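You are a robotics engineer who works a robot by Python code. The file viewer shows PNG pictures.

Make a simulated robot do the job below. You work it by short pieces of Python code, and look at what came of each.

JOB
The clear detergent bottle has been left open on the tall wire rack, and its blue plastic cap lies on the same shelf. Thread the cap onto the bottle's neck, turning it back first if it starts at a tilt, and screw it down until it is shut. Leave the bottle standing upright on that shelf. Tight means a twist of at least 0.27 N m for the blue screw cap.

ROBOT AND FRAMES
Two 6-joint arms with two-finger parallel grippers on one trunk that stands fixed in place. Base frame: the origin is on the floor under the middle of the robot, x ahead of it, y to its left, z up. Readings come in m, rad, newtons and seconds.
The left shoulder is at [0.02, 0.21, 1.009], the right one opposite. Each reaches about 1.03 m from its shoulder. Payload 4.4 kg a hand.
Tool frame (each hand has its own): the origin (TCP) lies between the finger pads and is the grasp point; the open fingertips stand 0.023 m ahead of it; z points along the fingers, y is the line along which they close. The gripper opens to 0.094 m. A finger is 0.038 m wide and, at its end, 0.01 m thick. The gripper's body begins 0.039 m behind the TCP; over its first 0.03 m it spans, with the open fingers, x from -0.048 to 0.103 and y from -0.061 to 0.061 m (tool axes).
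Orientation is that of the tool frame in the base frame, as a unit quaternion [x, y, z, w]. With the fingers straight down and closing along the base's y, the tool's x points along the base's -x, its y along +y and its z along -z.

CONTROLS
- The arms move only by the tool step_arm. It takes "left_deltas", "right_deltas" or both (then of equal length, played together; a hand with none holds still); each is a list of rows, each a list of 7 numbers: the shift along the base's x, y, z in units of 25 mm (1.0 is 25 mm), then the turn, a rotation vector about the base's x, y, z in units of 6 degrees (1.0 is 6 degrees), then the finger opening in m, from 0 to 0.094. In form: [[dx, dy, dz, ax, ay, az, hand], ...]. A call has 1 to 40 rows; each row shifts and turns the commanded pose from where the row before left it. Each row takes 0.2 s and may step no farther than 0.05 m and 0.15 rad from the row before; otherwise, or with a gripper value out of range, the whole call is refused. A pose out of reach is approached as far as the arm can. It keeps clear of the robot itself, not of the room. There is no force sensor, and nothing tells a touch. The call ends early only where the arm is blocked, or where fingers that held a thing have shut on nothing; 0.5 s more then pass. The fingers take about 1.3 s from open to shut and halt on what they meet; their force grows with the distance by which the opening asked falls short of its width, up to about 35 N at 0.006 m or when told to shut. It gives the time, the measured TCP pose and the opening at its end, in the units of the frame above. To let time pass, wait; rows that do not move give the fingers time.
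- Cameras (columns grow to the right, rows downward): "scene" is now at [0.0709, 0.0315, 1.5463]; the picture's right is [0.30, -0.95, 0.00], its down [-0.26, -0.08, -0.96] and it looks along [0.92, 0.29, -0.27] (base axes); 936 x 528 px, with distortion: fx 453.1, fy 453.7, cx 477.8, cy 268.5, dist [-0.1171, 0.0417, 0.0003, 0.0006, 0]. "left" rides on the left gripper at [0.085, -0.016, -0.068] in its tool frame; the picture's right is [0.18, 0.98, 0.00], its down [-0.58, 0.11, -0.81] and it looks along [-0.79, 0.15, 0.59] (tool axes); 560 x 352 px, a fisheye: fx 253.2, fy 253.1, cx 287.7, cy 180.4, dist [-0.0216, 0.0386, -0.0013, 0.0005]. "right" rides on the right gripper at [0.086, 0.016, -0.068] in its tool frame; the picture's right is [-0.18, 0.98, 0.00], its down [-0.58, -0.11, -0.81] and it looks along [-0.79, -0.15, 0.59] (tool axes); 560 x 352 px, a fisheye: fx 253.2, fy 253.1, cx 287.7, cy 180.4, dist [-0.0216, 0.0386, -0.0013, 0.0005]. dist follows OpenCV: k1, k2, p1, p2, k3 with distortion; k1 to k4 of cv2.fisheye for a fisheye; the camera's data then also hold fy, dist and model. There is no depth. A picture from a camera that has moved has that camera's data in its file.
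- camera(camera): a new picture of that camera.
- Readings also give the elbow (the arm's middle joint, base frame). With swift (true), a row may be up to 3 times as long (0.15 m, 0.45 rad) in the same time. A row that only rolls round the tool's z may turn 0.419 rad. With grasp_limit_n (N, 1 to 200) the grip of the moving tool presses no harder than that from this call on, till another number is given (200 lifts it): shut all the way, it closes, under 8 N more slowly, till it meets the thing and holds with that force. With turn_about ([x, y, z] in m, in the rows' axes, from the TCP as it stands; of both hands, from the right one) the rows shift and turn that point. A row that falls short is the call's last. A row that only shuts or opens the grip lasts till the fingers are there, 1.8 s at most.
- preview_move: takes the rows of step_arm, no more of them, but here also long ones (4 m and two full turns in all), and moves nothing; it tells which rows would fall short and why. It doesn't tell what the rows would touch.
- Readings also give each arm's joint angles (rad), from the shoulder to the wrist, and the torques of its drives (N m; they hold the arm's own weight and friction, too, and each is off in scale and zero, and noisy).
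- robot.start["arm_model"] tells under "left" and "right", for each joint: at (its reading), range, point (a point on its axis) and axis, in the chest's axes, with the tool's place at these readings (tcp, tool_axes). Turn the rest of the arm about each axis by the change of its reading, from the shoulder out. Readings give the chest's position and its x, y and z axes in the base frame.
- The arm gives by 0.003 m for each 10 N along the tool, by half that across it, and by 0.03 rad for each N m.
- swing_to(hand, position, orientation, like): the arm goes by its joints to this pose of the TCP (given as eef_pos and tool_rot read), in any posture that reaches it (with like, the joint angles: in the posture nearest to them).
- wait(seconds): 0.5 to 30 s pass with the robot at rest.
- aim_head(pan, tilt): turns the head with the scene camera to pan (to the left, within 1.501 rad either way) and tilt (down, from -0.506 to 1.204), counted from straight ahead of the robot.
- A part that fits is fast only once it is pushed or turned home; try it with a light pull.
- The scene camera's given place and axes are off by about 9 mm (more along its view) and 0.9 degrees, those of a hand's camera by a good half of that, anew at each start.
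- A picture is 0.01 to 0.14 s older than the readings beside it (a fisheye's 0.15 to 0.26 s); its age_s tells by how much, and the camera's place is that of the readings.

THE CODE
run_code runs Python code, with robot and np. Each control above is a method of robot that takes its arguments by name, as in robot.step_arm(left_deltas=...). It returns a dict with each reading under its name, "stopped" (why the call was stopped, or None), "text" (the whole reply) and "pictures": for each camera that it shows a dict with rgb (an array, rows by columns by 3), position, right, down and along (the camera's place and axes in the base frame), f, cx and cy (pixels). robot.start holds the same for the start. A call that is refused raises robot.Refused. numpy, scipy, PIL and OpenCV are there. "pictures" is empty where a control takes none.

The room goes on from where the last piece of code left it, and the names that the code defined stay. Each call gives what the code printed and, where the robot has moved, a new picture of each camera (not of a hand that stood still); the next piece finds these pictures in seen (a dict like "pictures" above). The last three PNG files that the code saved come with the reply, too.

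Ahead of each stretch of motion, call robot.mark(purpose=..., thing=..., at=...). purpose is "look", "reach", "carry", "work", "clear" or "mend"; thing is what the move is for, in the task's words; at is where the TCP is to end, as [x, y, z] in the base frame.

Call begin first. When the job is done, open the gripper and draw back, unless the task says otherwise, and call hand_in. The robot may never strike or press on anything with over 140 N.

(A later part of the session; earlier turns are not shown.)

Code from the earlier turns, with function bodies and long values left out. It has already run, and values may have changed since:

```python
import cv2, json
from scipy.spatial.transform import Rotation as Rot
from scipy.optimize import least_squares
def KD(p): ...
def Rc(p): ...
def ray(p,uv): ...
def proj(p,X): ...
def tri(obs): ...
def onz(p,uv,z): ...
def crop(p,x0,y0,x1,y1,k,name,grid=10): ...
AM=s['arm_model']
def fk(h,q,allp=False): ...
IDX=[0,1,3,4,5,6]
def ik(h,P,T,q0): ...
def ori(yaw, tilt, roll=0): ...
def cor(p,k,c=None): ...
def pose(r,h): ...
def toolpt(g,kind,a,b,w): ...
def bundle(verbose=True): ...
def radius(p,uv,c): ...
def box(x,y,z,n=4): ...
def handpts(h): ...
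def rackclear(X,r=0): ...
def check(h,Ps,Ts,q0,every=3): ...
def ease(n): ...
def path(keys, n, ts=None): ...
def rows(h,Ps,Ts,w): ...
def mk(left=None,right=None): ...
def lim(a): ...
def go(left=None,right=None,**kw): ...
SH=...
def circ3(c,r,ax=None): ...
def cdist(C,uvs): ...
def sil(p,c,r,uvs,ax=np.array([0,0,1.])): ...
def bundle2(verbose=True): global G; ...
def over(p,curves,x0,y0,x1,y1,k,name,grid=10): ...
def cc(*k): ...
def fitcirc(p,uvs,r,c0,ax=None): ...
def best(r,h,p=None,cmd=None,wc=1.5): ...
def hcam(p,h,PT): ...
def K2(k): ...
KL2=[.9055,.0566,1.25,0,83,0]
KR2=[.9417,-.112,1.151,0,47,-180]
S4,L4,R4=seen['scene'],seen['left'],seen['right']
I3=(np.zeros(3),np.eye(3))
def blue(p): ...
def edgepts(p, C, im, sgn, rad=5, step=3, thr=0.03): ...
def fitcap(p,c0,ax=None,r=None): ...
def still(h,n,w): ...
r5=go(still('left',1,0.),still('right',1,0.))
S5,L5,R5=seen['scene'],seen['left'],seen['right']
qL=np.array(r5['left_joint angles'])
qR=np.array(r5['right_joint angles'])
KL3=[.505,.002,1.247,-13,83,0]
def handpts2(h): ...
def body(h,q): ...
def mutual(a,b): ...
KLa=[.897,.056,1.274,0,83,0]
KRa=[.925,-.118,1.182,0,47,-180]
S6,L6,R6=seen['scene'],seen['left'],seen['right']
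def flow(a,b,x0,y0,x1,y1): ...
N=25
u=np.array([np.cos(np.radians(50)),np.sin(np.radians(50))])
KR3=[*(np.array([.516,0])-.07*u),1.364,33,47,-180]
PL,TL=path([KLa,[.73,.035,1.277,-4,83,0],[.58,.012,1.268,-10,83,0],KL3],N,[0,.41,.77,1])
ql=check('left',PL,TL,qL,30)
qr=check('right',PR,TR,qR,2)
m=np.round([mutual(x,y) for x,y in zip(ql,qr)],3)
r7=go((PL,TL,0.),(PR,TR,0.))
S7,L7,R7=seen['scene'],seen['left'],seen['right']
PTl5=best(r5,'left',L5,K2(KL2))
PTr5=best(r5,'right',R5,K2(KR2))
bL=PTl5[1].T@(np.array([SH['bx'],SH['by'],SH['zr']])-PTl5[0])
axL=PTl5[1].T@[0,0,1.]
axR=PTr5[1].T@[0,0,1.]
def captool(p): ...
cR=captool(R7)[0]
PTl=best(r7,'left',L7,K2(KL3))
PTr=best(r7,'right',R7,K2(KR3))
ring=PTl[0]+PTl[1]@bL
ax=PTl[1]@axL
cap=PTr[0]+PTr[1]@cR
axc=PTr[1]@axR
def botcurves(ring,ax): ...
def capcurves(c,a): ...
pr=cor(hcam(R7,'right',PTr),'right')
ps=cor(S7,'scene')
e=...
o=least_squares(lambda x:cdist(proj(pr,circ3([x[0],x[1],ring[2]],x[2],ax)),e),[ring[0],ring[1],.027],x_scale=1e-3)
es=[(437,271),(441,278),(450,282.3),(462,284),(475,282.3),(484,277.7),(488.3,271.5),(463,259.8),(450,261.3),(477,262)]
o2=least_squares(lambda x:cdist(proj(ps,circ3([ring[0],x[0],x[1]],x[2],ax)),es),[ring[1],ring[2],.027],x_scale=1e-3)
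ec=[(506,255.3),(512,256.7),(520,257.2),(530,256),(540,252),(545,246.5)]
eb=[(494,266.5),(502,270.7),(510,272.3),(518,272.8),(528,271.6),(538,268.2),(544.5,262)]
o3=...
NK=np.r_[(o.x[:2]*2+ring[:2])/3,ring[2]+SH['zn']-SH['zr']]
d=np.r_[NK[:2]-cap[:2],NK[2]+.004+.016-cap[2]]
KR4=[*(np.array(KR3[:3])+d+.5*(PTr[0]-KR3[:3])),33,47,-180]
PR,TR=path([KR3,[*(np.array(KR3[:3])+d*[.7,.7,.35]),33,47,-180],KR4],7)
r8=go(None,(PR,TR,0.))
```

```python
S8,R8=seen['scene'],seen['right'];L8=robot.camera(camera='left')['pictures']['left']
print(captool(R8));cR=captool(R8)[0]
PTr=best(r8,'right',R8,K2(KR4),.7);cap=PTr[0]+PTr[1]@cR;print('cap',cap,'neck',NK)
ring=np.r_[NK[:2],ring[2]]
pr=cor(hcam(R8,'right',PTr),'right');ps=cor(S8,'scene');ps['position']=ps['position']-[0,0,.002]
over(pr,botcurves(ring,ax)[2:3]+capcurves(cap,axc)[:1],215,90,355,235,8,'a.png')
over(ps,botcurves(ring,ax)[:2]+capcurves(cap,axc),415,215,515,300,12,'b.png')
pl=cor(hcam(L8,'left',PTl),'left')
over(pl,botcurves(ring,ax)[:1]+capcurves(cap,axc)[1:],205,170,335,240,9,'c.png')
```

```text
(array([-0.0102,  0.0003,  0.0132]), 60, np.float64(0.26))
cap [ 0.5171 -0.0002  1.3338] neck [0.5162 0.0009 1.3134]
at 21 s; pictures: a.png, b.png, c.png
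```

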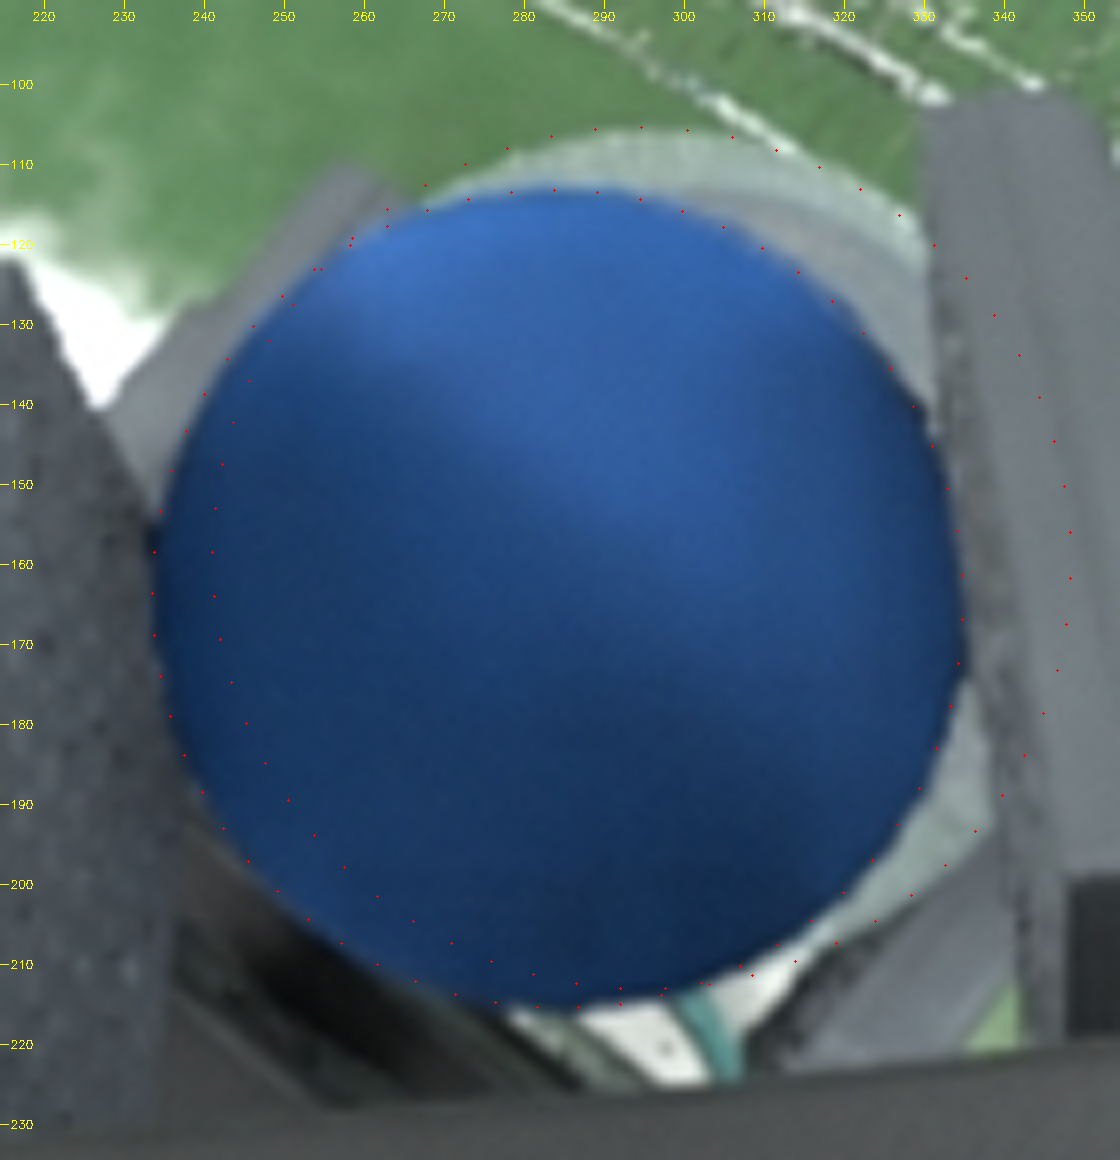

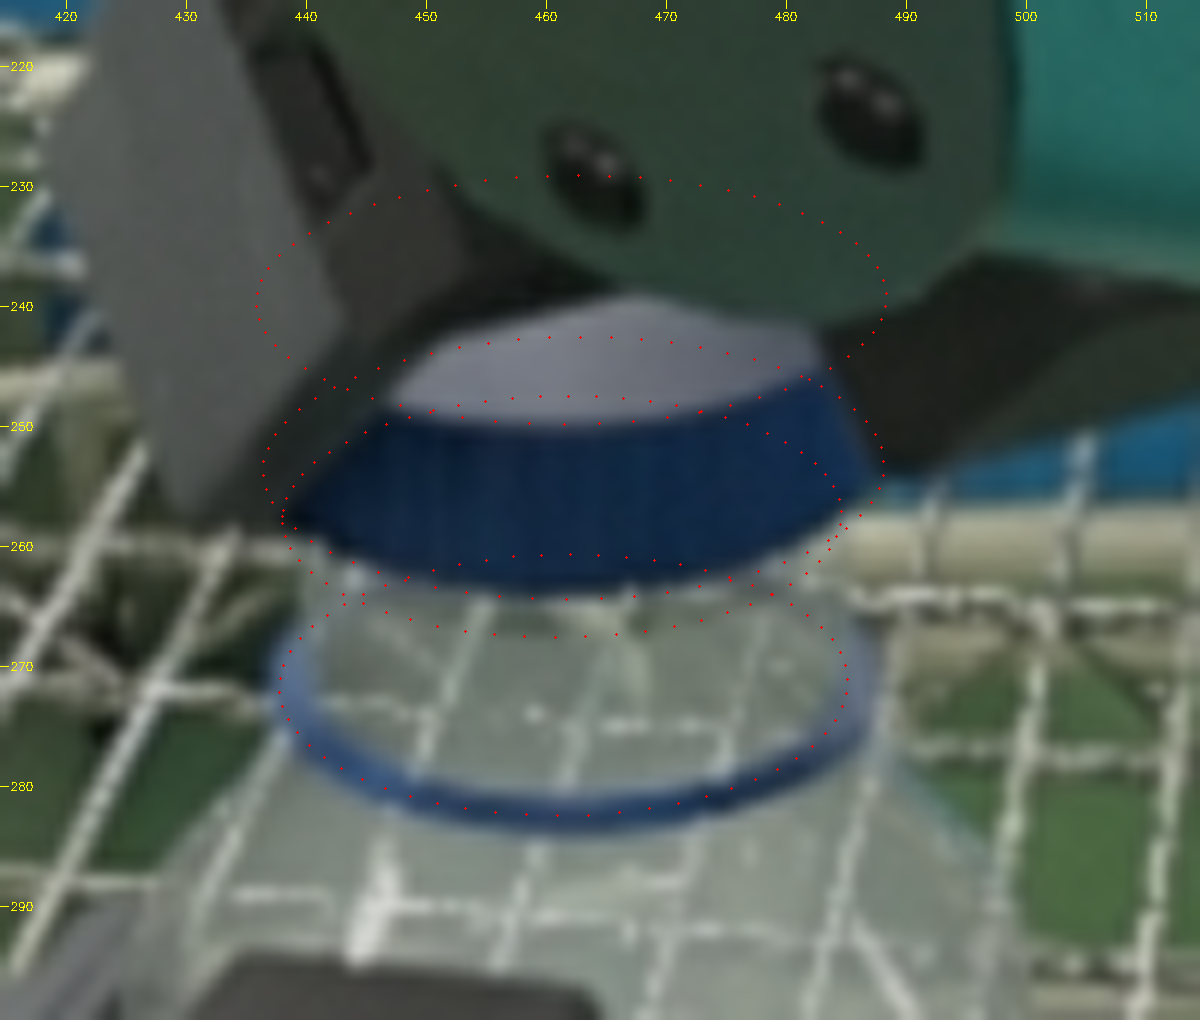

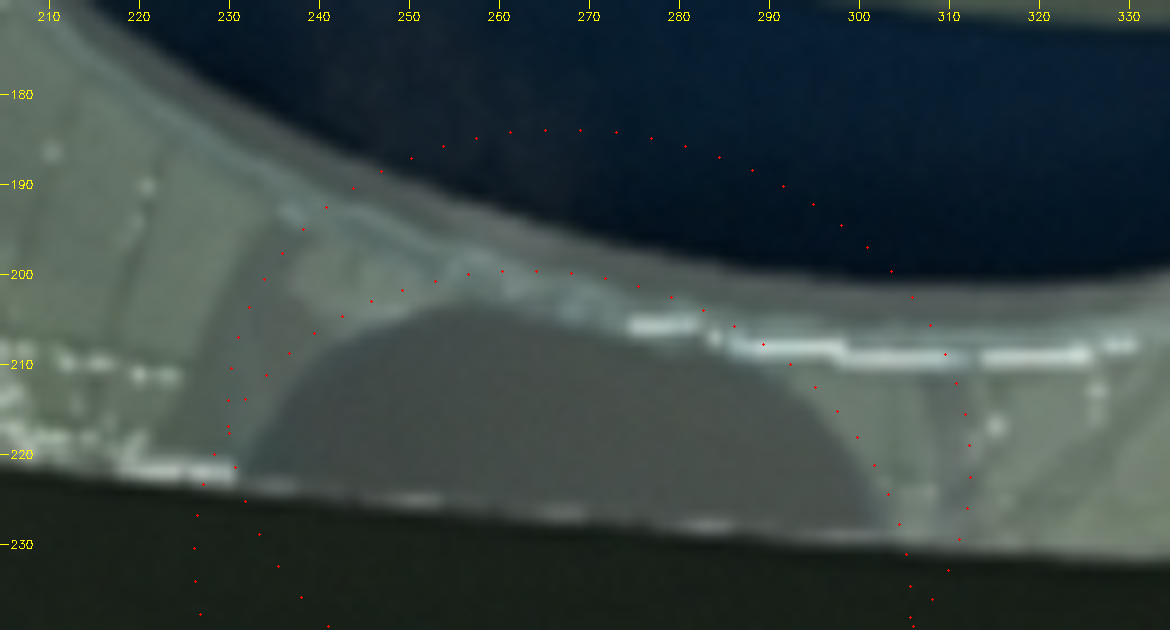

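```python
KR5=[KR4[0]-.0005,KR4[1]+.0003,KR4[2]-.011,33,47,-180]
PR,TR=path([KR4,KR5],5)
r9=go(None,(PR,TR,0.))
def snap(): return [robot.camera(camera=c)['pictures'][c] for c in('scene','left','right')]
def dtq(a,b):
    for h in('left','right'): print(h,'dtq',np.round(np.array(b[h+'_joint torques'])-a[h+'_joint torques'],2),'dpos',np.round(1e3*(np.array(b[h+'_eef_pos'])-a[h+'_eef_pos']),1))
dtq(r8,r9);S9,L9,R9=snap();print(captool(R9),flow(L8,L9,210,70,400,135),flow(S8,S9,420,290,470,440))
crop(S9,415,215,515,300,12,'b.png');
```

```text
time: 22.0
left_eef_pos: [0.5034, 0.0018, 1.2437]
left_tool_rot: [0.086, 0.746, -0.071, 0.656]
left_width: 0.0826
left_joint angles: [-0.508, 0.187, 0.0, 2.363, -2.681, 0.826, 2.532]
left_joint torques: [-7.67, -22.56, -0.02, -18.49, -0.34, 3.55, 0.31]
left_elbow: [0.1315, 0.3056, 1.455]
right_eef_pos: [0.5137, -0.0017, 1.343]
right_tool_rot: [0.877, 0.264, 0.386, -0.112]
right_width: 0.053
right_joint angles: [-0.761, 0.136, 0.0, 1.857, -0.592, 0.62, -2.691]
right_joint torques: [-3.17, -9.9, 0.05, -7.67, -0.07, 0.36, 0.07]
right_elbow: [0.0988, -0.2999, 1.4625]
right joints allow a turn about the tool's z of: [5.585, -0.349]
chest position: [0.0005, 0.0, 1.0087]
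chest axes: [[1.0, 0.0, -0.0001], [0.0, 1.0, 0.0], [0.0001, 0.0, 1.0]]
head pan, tilt: [-0.002, 0.452]
left meas-cmd mm [-1.6 -0.2 -3.3] deg [0.47 0.29 0.2 ]
right meas-cmd mm [ 0.3 -1.7  3.8] deg [-0.14 -0.55  0.32]
left dtq [-1.54 -5.37 -0.02 -5.49  0.    1.72  0.23] dpos [-1.  -1.6 -2.3]
right dtq [2.81 5.74 0.05 6.87 1.78 1.47 0.11] dpos [-1.7 -0.1 -7.5]
(array([-0.0103,  0.0003,  0.0132]), 60, np.float64(0.25)) [ 0.   -0.01] [0.36 0.59]
at 22 s; pictures: scene, right, b.png
```

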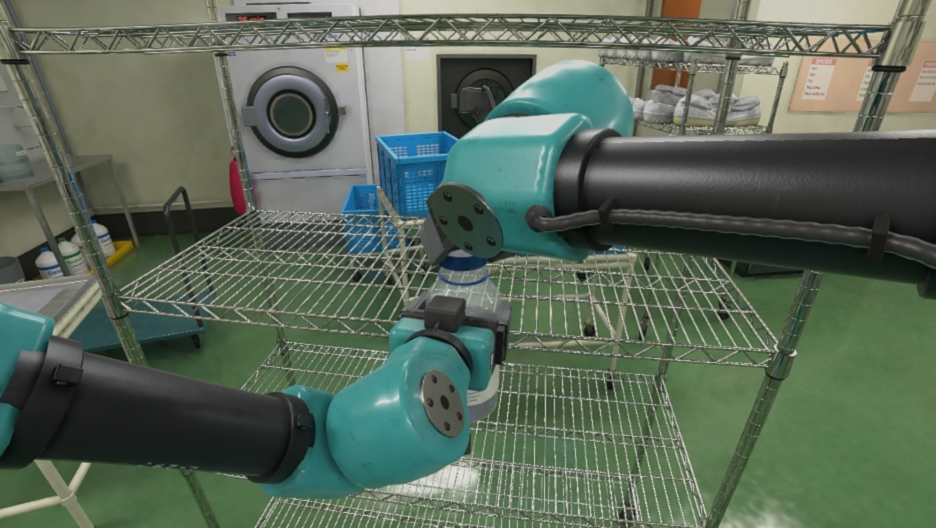

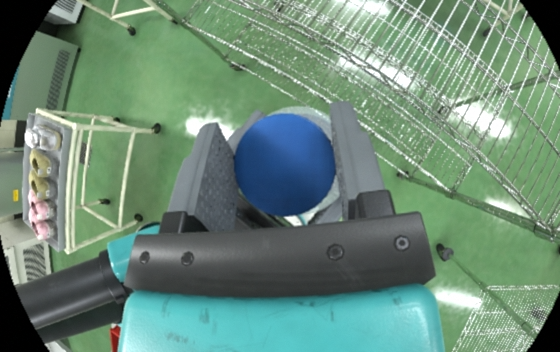

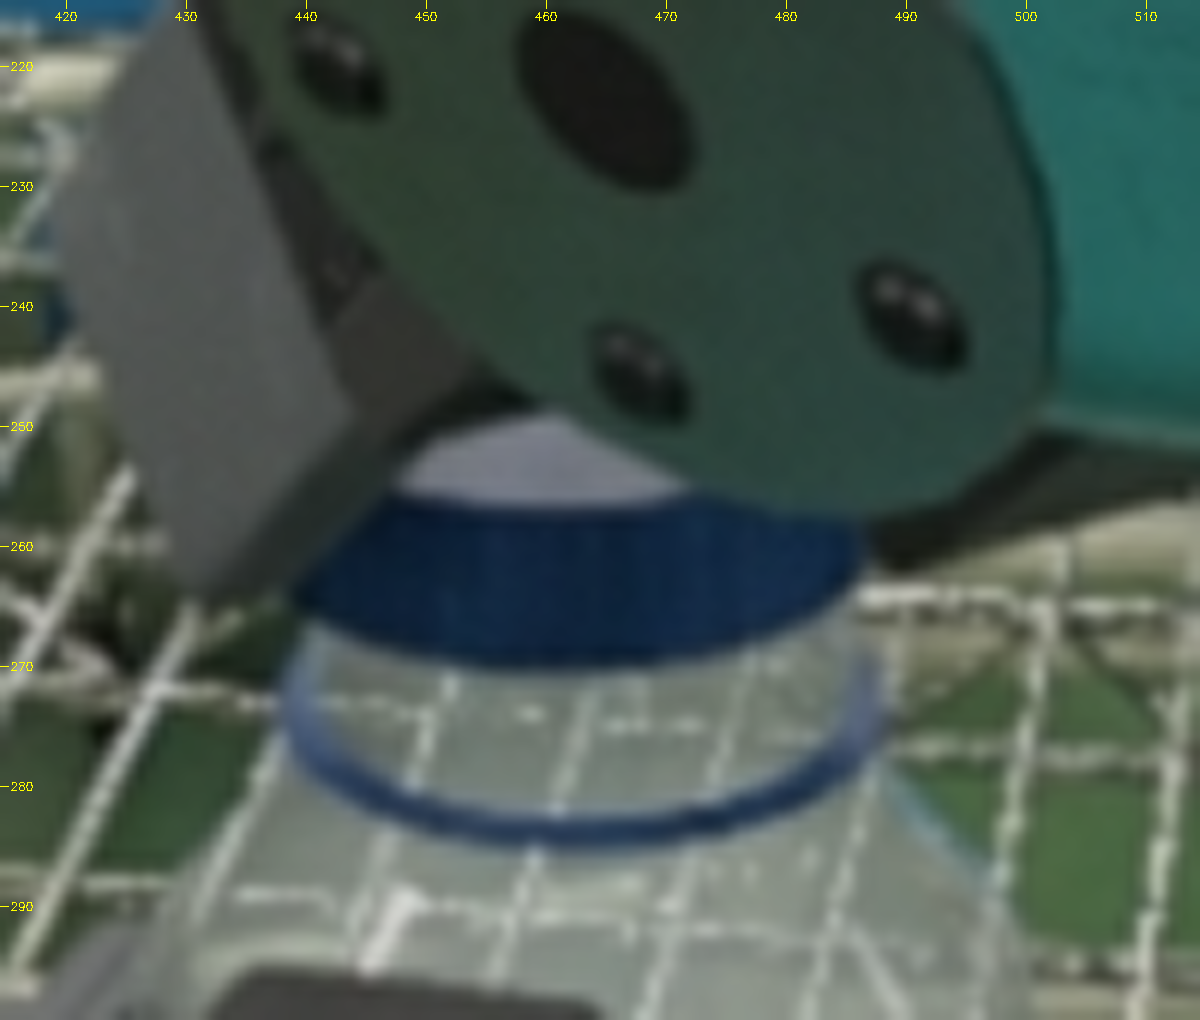

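```python
def jac(h,q,ref):
    m=AM[h];J=[];P0_,T0_=fk(h,q)
    for i in IDX:
        q2=np.array(q,float);q2[i]+=1e-5;P,T=fk(h,q2);w=Rot.from_matrix(T@T0_.T).as_rotvec()/1e-5;J.append(np.r_[(P-P0_)/1e-5+np.cross(w,ref-P0_),w])
    return np.array(J)
def wrench(a,b,h,ref):
    dt=(np.array(b[h+'_joint torques'])-a[h+'_joint torques'])[IDX];return np.linalg.solve(jac(h,b[h+'_joint angles'],ref),-dt).round(2)
for h in('left','right'): print(h,wrench(r8,r9,h,NK))
def avg(c,n=6):
    ps_=[robot.camera(camera=c)['pictures'][c] for _ in range(n)];p=dict(ps_[0]);p['rgb']=np.mean([x['rgb'] for x in ps_],0).round().astype(np.uint8);return p
def scenefit(S,cap,ring,show=None):
    ps=cor(S,'scene');ps['position']=ps['position']-[0,0,.002];b=blue(S);out=[]
    for c,r,lo,hi in((cap-[0,0,.0156],SH['cr'],115,245),(ring-[0,0,.001],.0272,85,275)):
        c=np.array(c)
        for rad in(4,2.5):
            C=proj(ps,circ3(c,r));e,i=edgepts(ps,C,b,-1,rad,1,.04);m=(i*2>=lo)&(i*2<=hi);e=e[m]
            o=least_squares(lambda x:cdist(proj(ps,circ3([c[0],*x],r)),e),c[1:],x_scale=1e-3,loss='cauchy',f_scale=.4);c[1:]=o.x
        out.append(c);print(' fit',c,len(e),np.median(np.abs(o.fun)).round(2))
    print('cap bottom - ring (mm)',((out[0]-out[1])*1e3).round(1))
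    if show: over(ps,[circ3(out[0],SH['cr']),circ3(out[1],.0272)],415,215,515,300,12,show)
    return out
scenefit(S8,np.r_[ring[0],cap[1:]],ring);scenefit(S9,np.r_[ring[0],cap[1],cap[2]-.0075],ring-[0,.001,.002],'b.png')
crop(R9,215,90,355,235,8,'a.png');La=avg('left');crop(np.clip(La['rgb']*1.8,0,255).astype(np.uint8),205,170,335,240,9,'c.png');
```

```text
left [ -0.98   0.95 -11.46   0.18  -0.28  -0.49]
right [ 0.8   2.15 14.32 -0.68 -0.04 -0.43]
 fit [0.5162 0.0007 1.3192] 64 0.25
 fit [ 0.5162 -0.0003  1.2962] 95 0.02
cap bottom - ring (mm) [ 0.   0.9 23.1]
 fit [0.5162 0.0006 1.3119] 65 0.03
 fit [ 0.5162 -0.0009  1.2944] 95 0.04
cap bottom - ring (mm) [ 0.   1.5 17.5]
at 22 s; pictures: b.png, a.png, c.png
```

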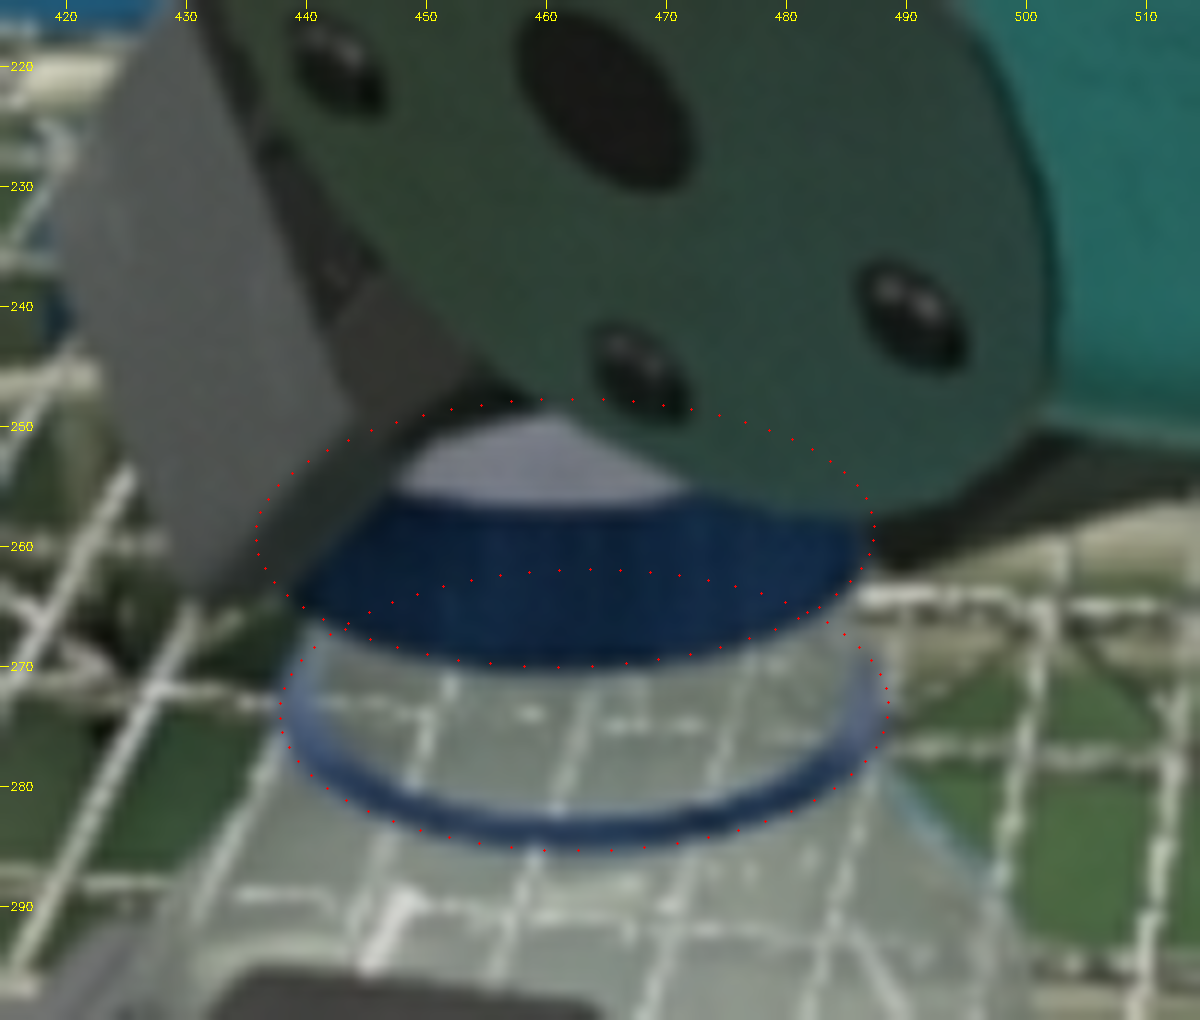

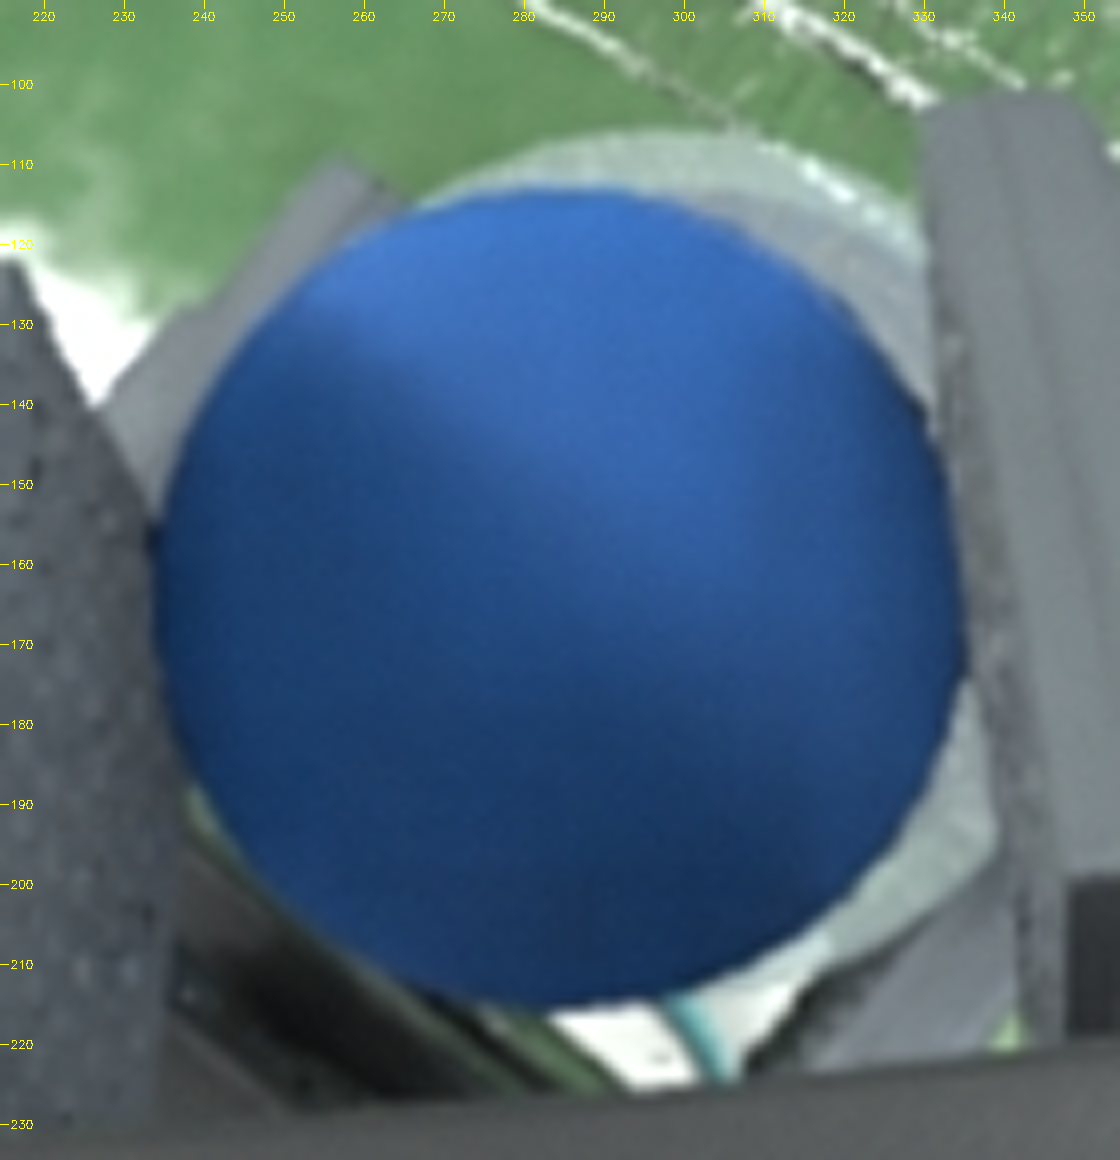

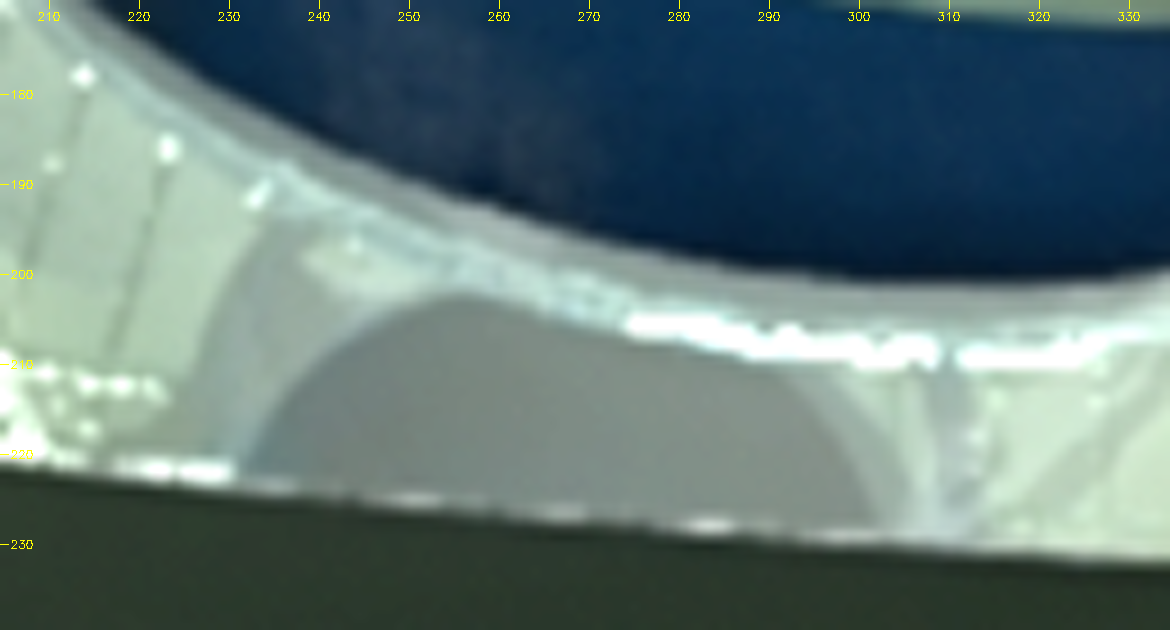

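```python
PTr=best(r9,'right',R9);PTl=best(r9,'left',La)
pr=cor(hcam(R9,'right',PTr),'right');pl=cor(hcam(La,'left',PTl),'left');cap=PTr[0]+PTr[1]@captool(R9)[0];axc=PTr[1]@axR;ax=PTl[1]@axL;ringk=PTl[0]+PTl[1]@bL
print('cap',cap,axc,'ring kin',ringk,ax)
sh9=[(268,114.5),(280,108.5),(297,105.5),(310,107.5),(322,112.5),(329,118),(338,194.5),(328,204.3),(316,211),(308,213.5)]
c,sd=fitcirc(pr,sh9,SH['br'],ringk-[0,0,.025],ax);capb=cap-axc*.0156;nk=c+ax*(capb[2]-c[2]);print('shoulder',c,sd,'cap-neck',((capb-nk)*1e3).round(1))
g=cv2.cvtColor(La['rgb'],cv2.COLOR_RGB2GRAY).astype(float);E=dict(pl);E['rgb']=np.clip((La['rgb'].astype(float)-55)*3.4,0,255).astype(np.uint8)
over(E,[circ3(ringk,.0272,ax),circ3(ringk+ax*.0165,SH['cr'],ax),circ3(ringk+ax*.0165,.0243,ax)],215,180,325,236,11,'c.png')
over(pr,[circ3(c,SH['br'],ax)],215,90,355,235,7,'a.png')
```

```text
cap [ 0.5159 -0.0005  1.3262] [-0.0083  0.003   1.    ] ring kin [ 0.5156 -0.0012  1.2939] [ 0.0058 -0.0087  0.9999]
shoulder [ 0.5157 -0.0011  1.2662] 0.36 cap-neck [0.1 0.9 0. ]
at 22 s; pictures: c.png, a.png
```

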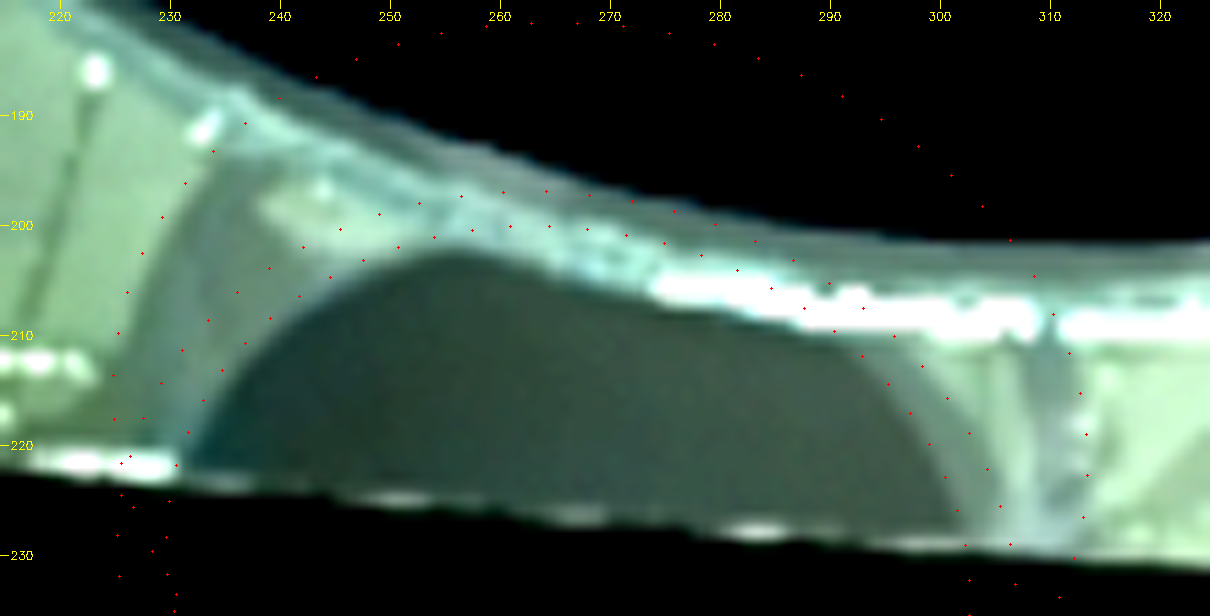

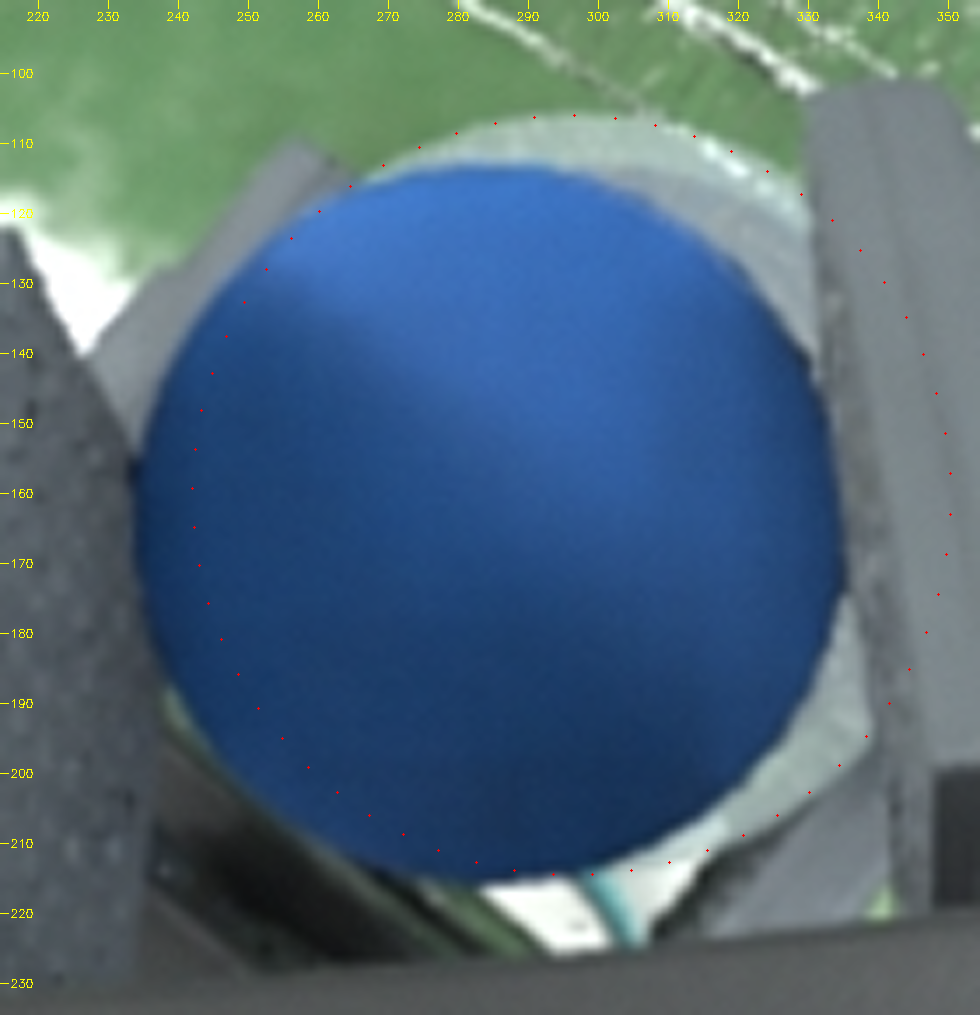

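```python
KR6=[KR5[0]+.0008,KR5[1]-.0014,KR5[2]+.005,33,47,-180]
PR,TR=path([KR5,[KR5[0]+.0003,KR5[1]-.0005,KR5[2]+.0045,33,47,-180],KR6],4)
robot.mark(purpose='mend',thing='blue cap, centre it on the neck',at=[float(x) for x in KR6[:3]])
r10=go(None,(PR,TR,0.));dtq(r8,r10)
S10,L10,R10=snap()
for h in('left','right'): print(h,wrench(r8,r10,h,NK))
scenefit(S10,np.r_[ring[0],0,r10['right_eef_pos'][2]-.016],ring,'b.png');
```

```text
time: 23.3
left_eef_pos: [0.504, 0.0034, 1.247]
left_tool_rot: [0.084, 0.744, -0.075, 0.659]
left_width: 0.0826
left_joint angles: [-0.508, 0.185, 0.0, 2.361, -2.686, 0.827, 2.541]
left_joint torques: [-6.08, -17.1, -0.04, -12.51, -0.37, 1.94, 0.09]
left_elbow: [0.1311, 0.3076, 1.4527]
right_eef_pos: [0.5134, -0.0021, 1.3432]
right_tool_rot: [0.879, 0.261, 0.383, -0.114]
right_width: 0.053
right_joint angles: [-0.759, 0.138, 0.0, 1.848, -0.576, 0.627, -2.702]
right_joint torques: [-6.39, -15.89, 0.0, -14.22, -1.79, -0.96, -0.06]
right_elbow: [0.0988, -0.2999, 1.4625]
right joints allow a turn about the tool's z of: [5.585, -0.175]
chest position: [0.0005, 0.0, 1.0087]
chest axes: [[1.0, 0.0, -0.0001], [0.0, 1.0, 0.0], [0.0001, 0.0, 1.0]]
head pan, tilt: [-0.002, 0.452]
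left meas-cmd mm [-1.   1.4  0. ] deg [-0.07 -0.06  0.07]
right meas-cmd mm [-0.8 -0.7 -1. ] deg [ 0.08 -0.07  0.09]
left dtq [ 0.05  0.09 -0.04  0.49 -0.03  0.11  0.01] dpos [-0.4  0.   1. ]
right dtq [-0.41 -0.25  0.    0.32  0.06  0.15 -0.02] dpos [-2.  -0.5 -7.3]
left [ 0.99 -0.24  1.13  0.04  0.21 -0.12]
right [1.63 0.09 0.12 0.06 0.08 0.05]
 fit [ 0.5162 -0.0003  1.3128] 65 0.03
 fit [ 0.5162 -0.0002  1.2974] 95 0.01
cap bottom - ring (mm) [ 0.  -0.1 15.4]
at 23 s; pictures: scene, left, b.png
```

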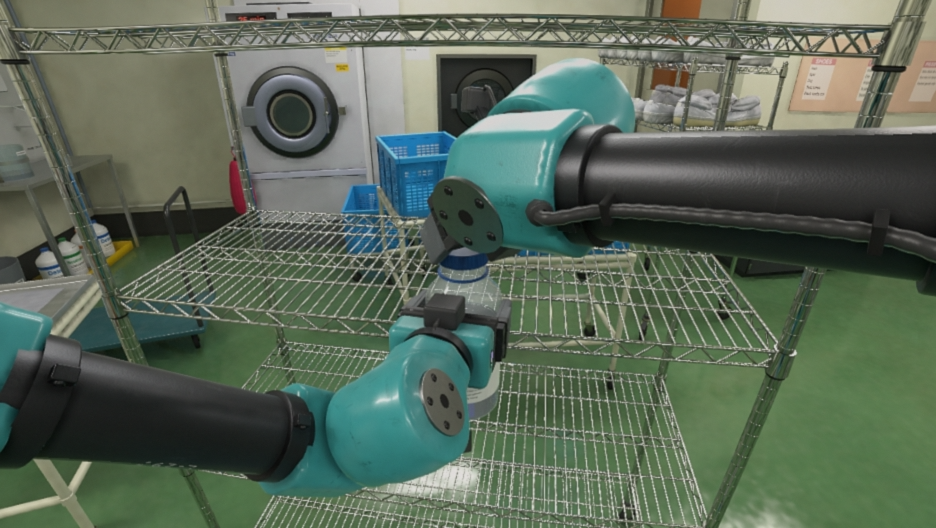

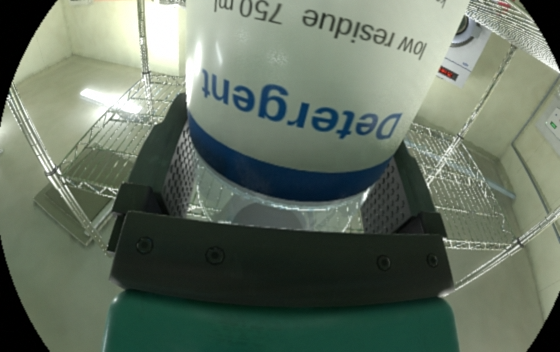

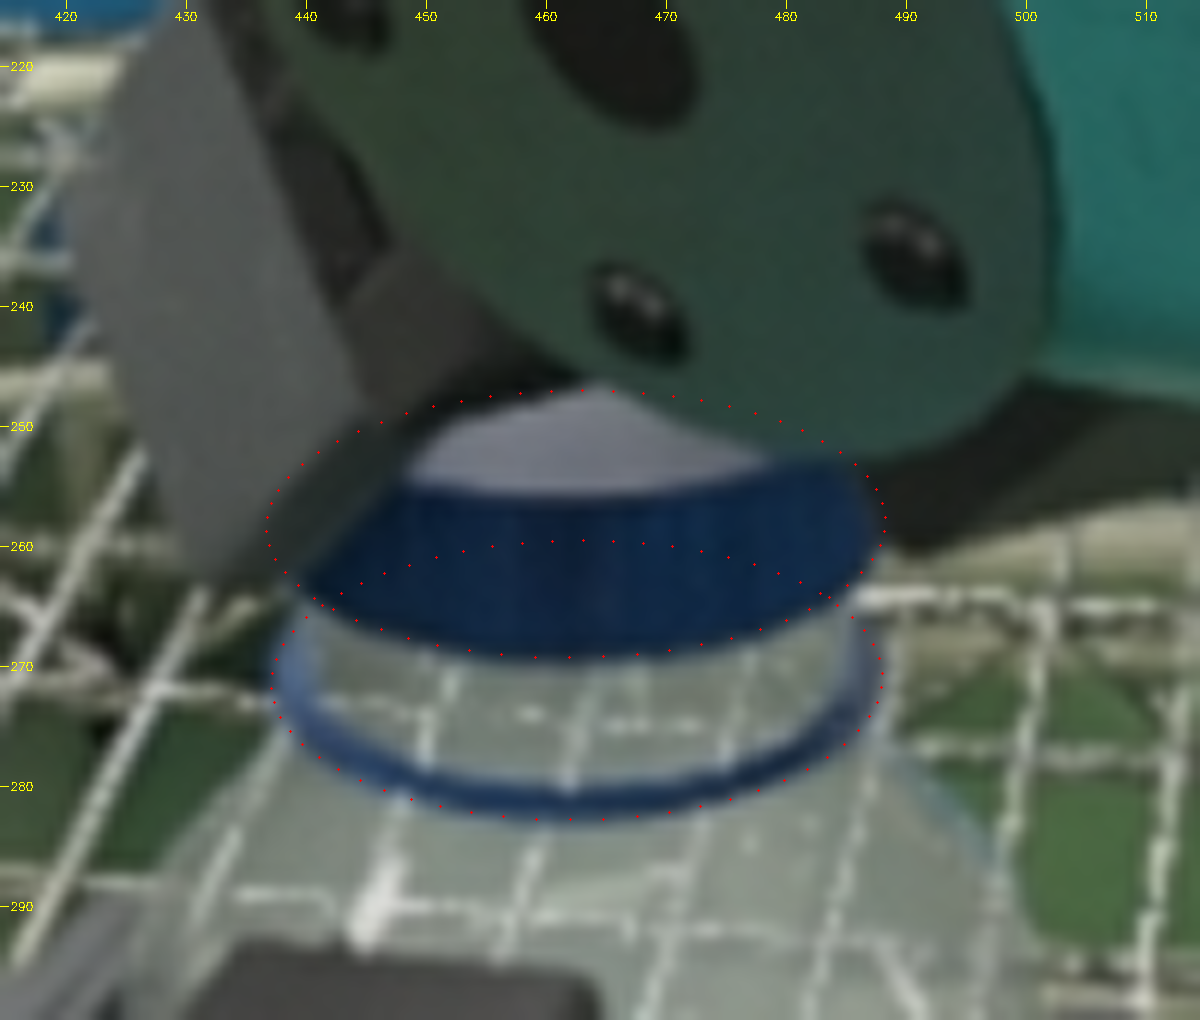

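```python
KR7=[KR6[0]+.0002,KR6[1],KR6[2]-.006,33,47,-180]
PR,TR=path([KR6,KR7],4)
robot.mark(purpose='carry',thing='blue cap, onto the bottle neck',at=[float(x) for x in KR7[:3]])
r11=go(None,(PR,TR,0.));dtq(r10,r11)
S11,L11,R11=snap()
for h in('left','right'): print(h,wrench(r10,r11,h,NK))
scenefit(S11,np.r_[ring[0],0,r11['right_eef_pos'][2]-.015],ring,'b.png');print(captool(R11))
```

```text
time: 24.4
left_eef_pos: [0.5042, 0.0033, 1.2467]
left_tool_rot: [0.085, 0.744, -0.076, 0.659]
left_width: 0.0826
left_joint angles: [-0.508, 0.185, 0.0, 2.36, -2.686, 0.827, 2.541]
left_joint torques: [-5.74, -16.72, 0.05, -12.37, -0.21, 1.78, 0.05]
left_elbow: [0.1296, 0.3062, 1.4549]
right_eef_pos: [0.5142, -0.0015, 1.3379]
right_tool_rot: [0.879, 0.261, 0.382, -0.112]
right_width: 0.053
right_joint angles: [-0.756, 0.138, 0.0, 1.866, -0.585, 0.611, -2.693]
right_joint torques: [-5.56, -15.29, 0.07, -15.06, -2.05, -1.11, -0.06]
right_elbow: [0.0988, -0.2999, 1.4625]
right joints allow a turn about the tool's z of: [5.585, -0.349]
chest position: [0.0005, 0.0, 1.0087]
chest axes: [[1.0, 0.0, -0.0001], [0.0, 1.0, 0.0], [0.0001, 0.0, 1.0]]
head pan, tilt: [-0.002, 0.452]
left meas-cmd mm [-0.8  1.3 -0.3] deg [-0.08 -0.06 -0.09]
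right meas-cmd mm [-0.2 -0.1 -0.3] deg [-0.16 -0.02  0.01]
left dtq [ 0.34  0.38  0.09  0.14  0.16 -0.16 -0.04] dpos [ 0.2 -0.1 -0.3]
right dtq [ 0.83  0.6   0.07 -0.84 -0.26 -0.15  0.  ] dpos [ 0.8  0.6 -5.3]
left [-0.61 -0.04  0.21 -0.1  -0.17 -0.05]
right [-3.79 -0.51 -0.96  0.14 -0.3  -0.02]
 fit [ 0.5162 -0.0004  1.3061] 59 0.16
 fit [ 0.5162 -0.0002  1.2973] 95 0.13
cap bottom - ring (mm) [ 0.  -0.3  8.8]
(array([-0.0102,  0.0003,  0.0132]), 60, np.float64(0.22))
at 24 s; pictures: scene, right, b.png
```

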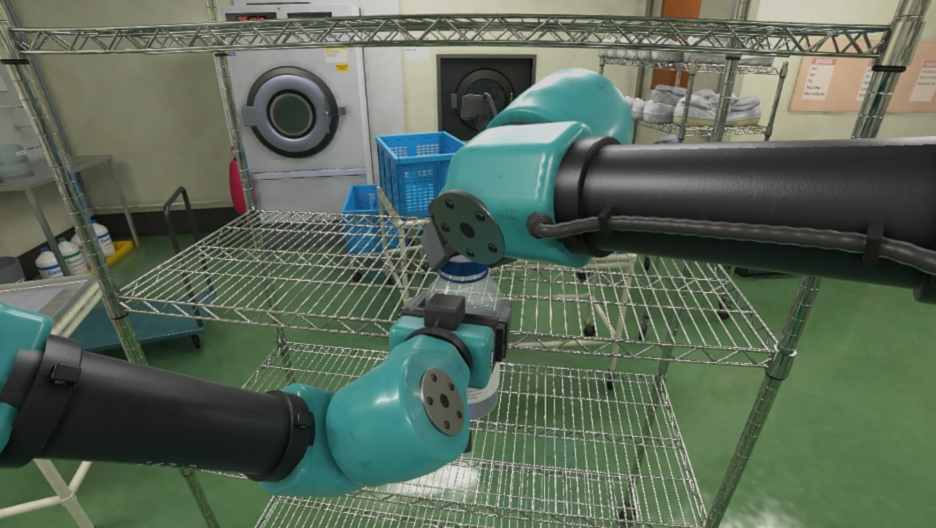

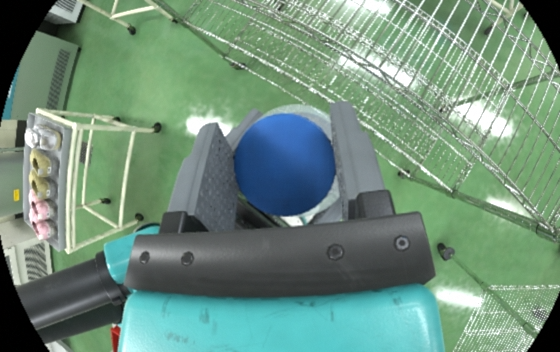

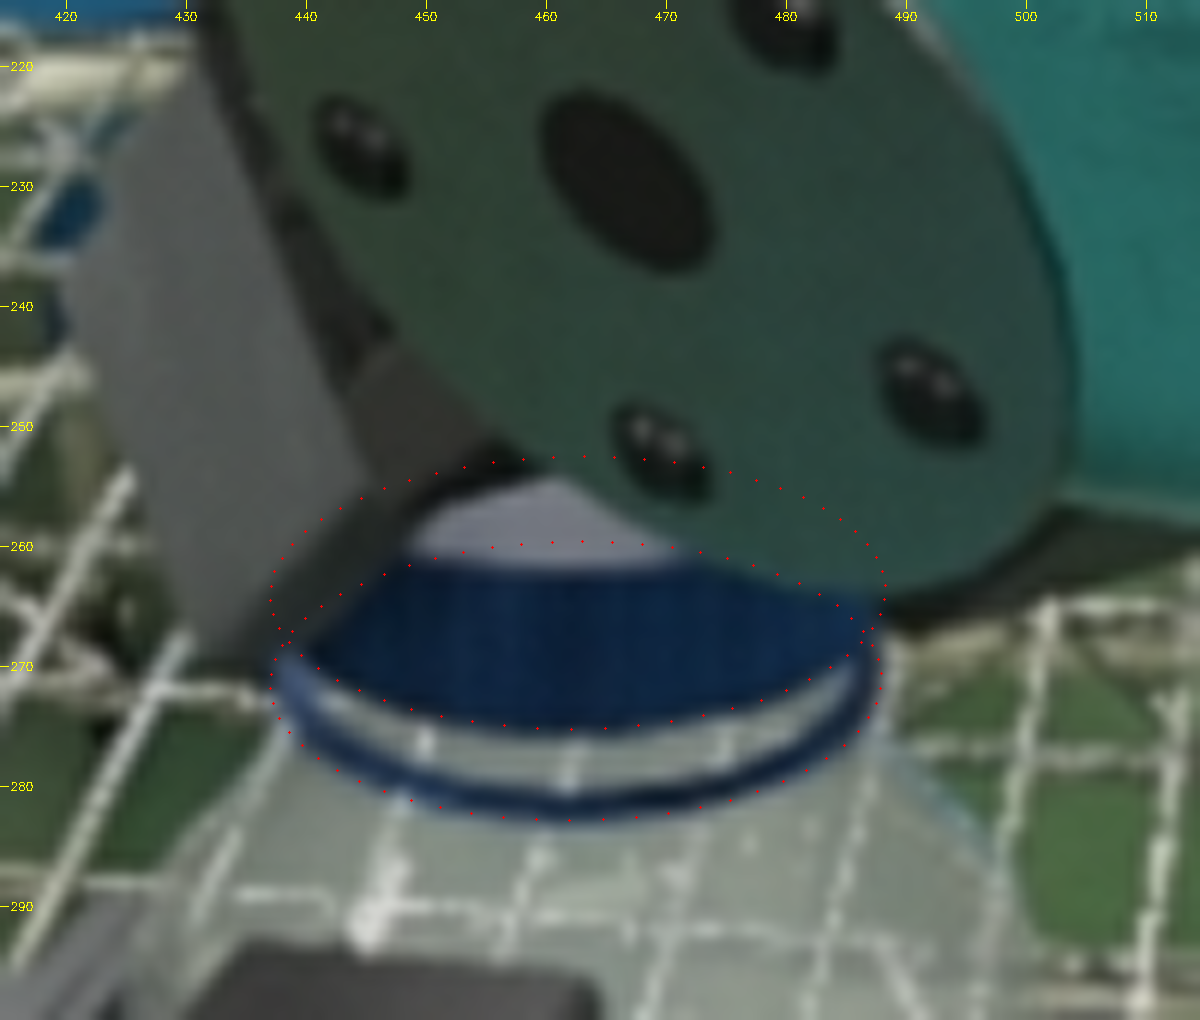

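```python
KR8=[KR7[0]-.0002,KR7[1]+.0001,KR7[2]-.003,33,47,-180]
PR,TR=path([KR7,KR8],3)
r12=go(None,(PR,TR,0.));dtq(r11,r12)
S12,L12,R12=snap()
for h in('left','right'): print(h,wrench(r11,r12,h,NK))
scenefit(S12,np.r_[ring[0],0,r12['right_eef_pos'][2]-.015],ring,'b.png');print(captool(R12))
```

```text
time: 25.3
left_eef_pos: [0.5043, 0.0022, 1.2444]
left_tool_rot: [0.084, 0.743, -0.075, 0.659]
left_width: 0.0826
left_joint angles: [-0.506, 0.187, 0.0, 2.363, -2.688, 0.831, 2.545]
left_joint torques: [-6.56, -19.54, 0.04, -14.98, -0.42, 2.33, 0.07]
left_elbow: [0.13, 0.3066, 1.4513]
right_eef_pos: [0.5133, -0.0019, 1.3365]
right_tool_rot: [0.879, 0.26, 0.383, -0.114]
right_width: 0.053
right_joint angles: [-0.754, 0.136, 0.0, 1.871, -0.588, 0.604, -2.688]
right_joint torques: [-4.59, -13.87, 0.04, -12.01, -1.46, -0.65, -0.21]
right_elbow: [0.0988, -0.2999, 1.4625]
right joints allow a turn about the tool's z of: [5.585, -0.349]
chest position: [0.0005, 0.0, 1.0087]
chest axes: [[1.0, 0.0, -0.0001], [0.0, 1.0, 0.0], [0.0001, 0.0, 1.0]]
head pan, tilt: [-0.002, 0.452]
left meas-cmd mm [-0.7  0.2 -2.6] deg [-0.07 -0.13  0.06]
right meas-cmd mm [-0.9 -0.6  1.3] deg [ 0.12 -0.05 -0.01]
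left dtq [-0.82 -2.82 -0.01 -2.61 -0.21  0.55  0.02] dpos [ 0.1 -1.1 -2.3]
right dtq [ 0.97  1.42 -0.03  3.05  0.59  0.46 -0.15] dpos [-0.9 -0.4 -1.4]
left [-0.53 -0.59 -6.17 -0.05 -0.32  0.34]
right [ 2.44  2.28  6.66 -0.5   0.58 -0.31]
 fit [ 0.5162 -0.0007  1.3047] 61 0.03
 fit [ 0.5162 -0.0002  1.2959] 95 0.04
cap bottom - ring (mm) [ 0.  -0.4  8.8]
(array([-0.0103,  0.0002,  0.0132]), 60, np.float64(0.25))
at 25 s; pictures: scene, b.png
```

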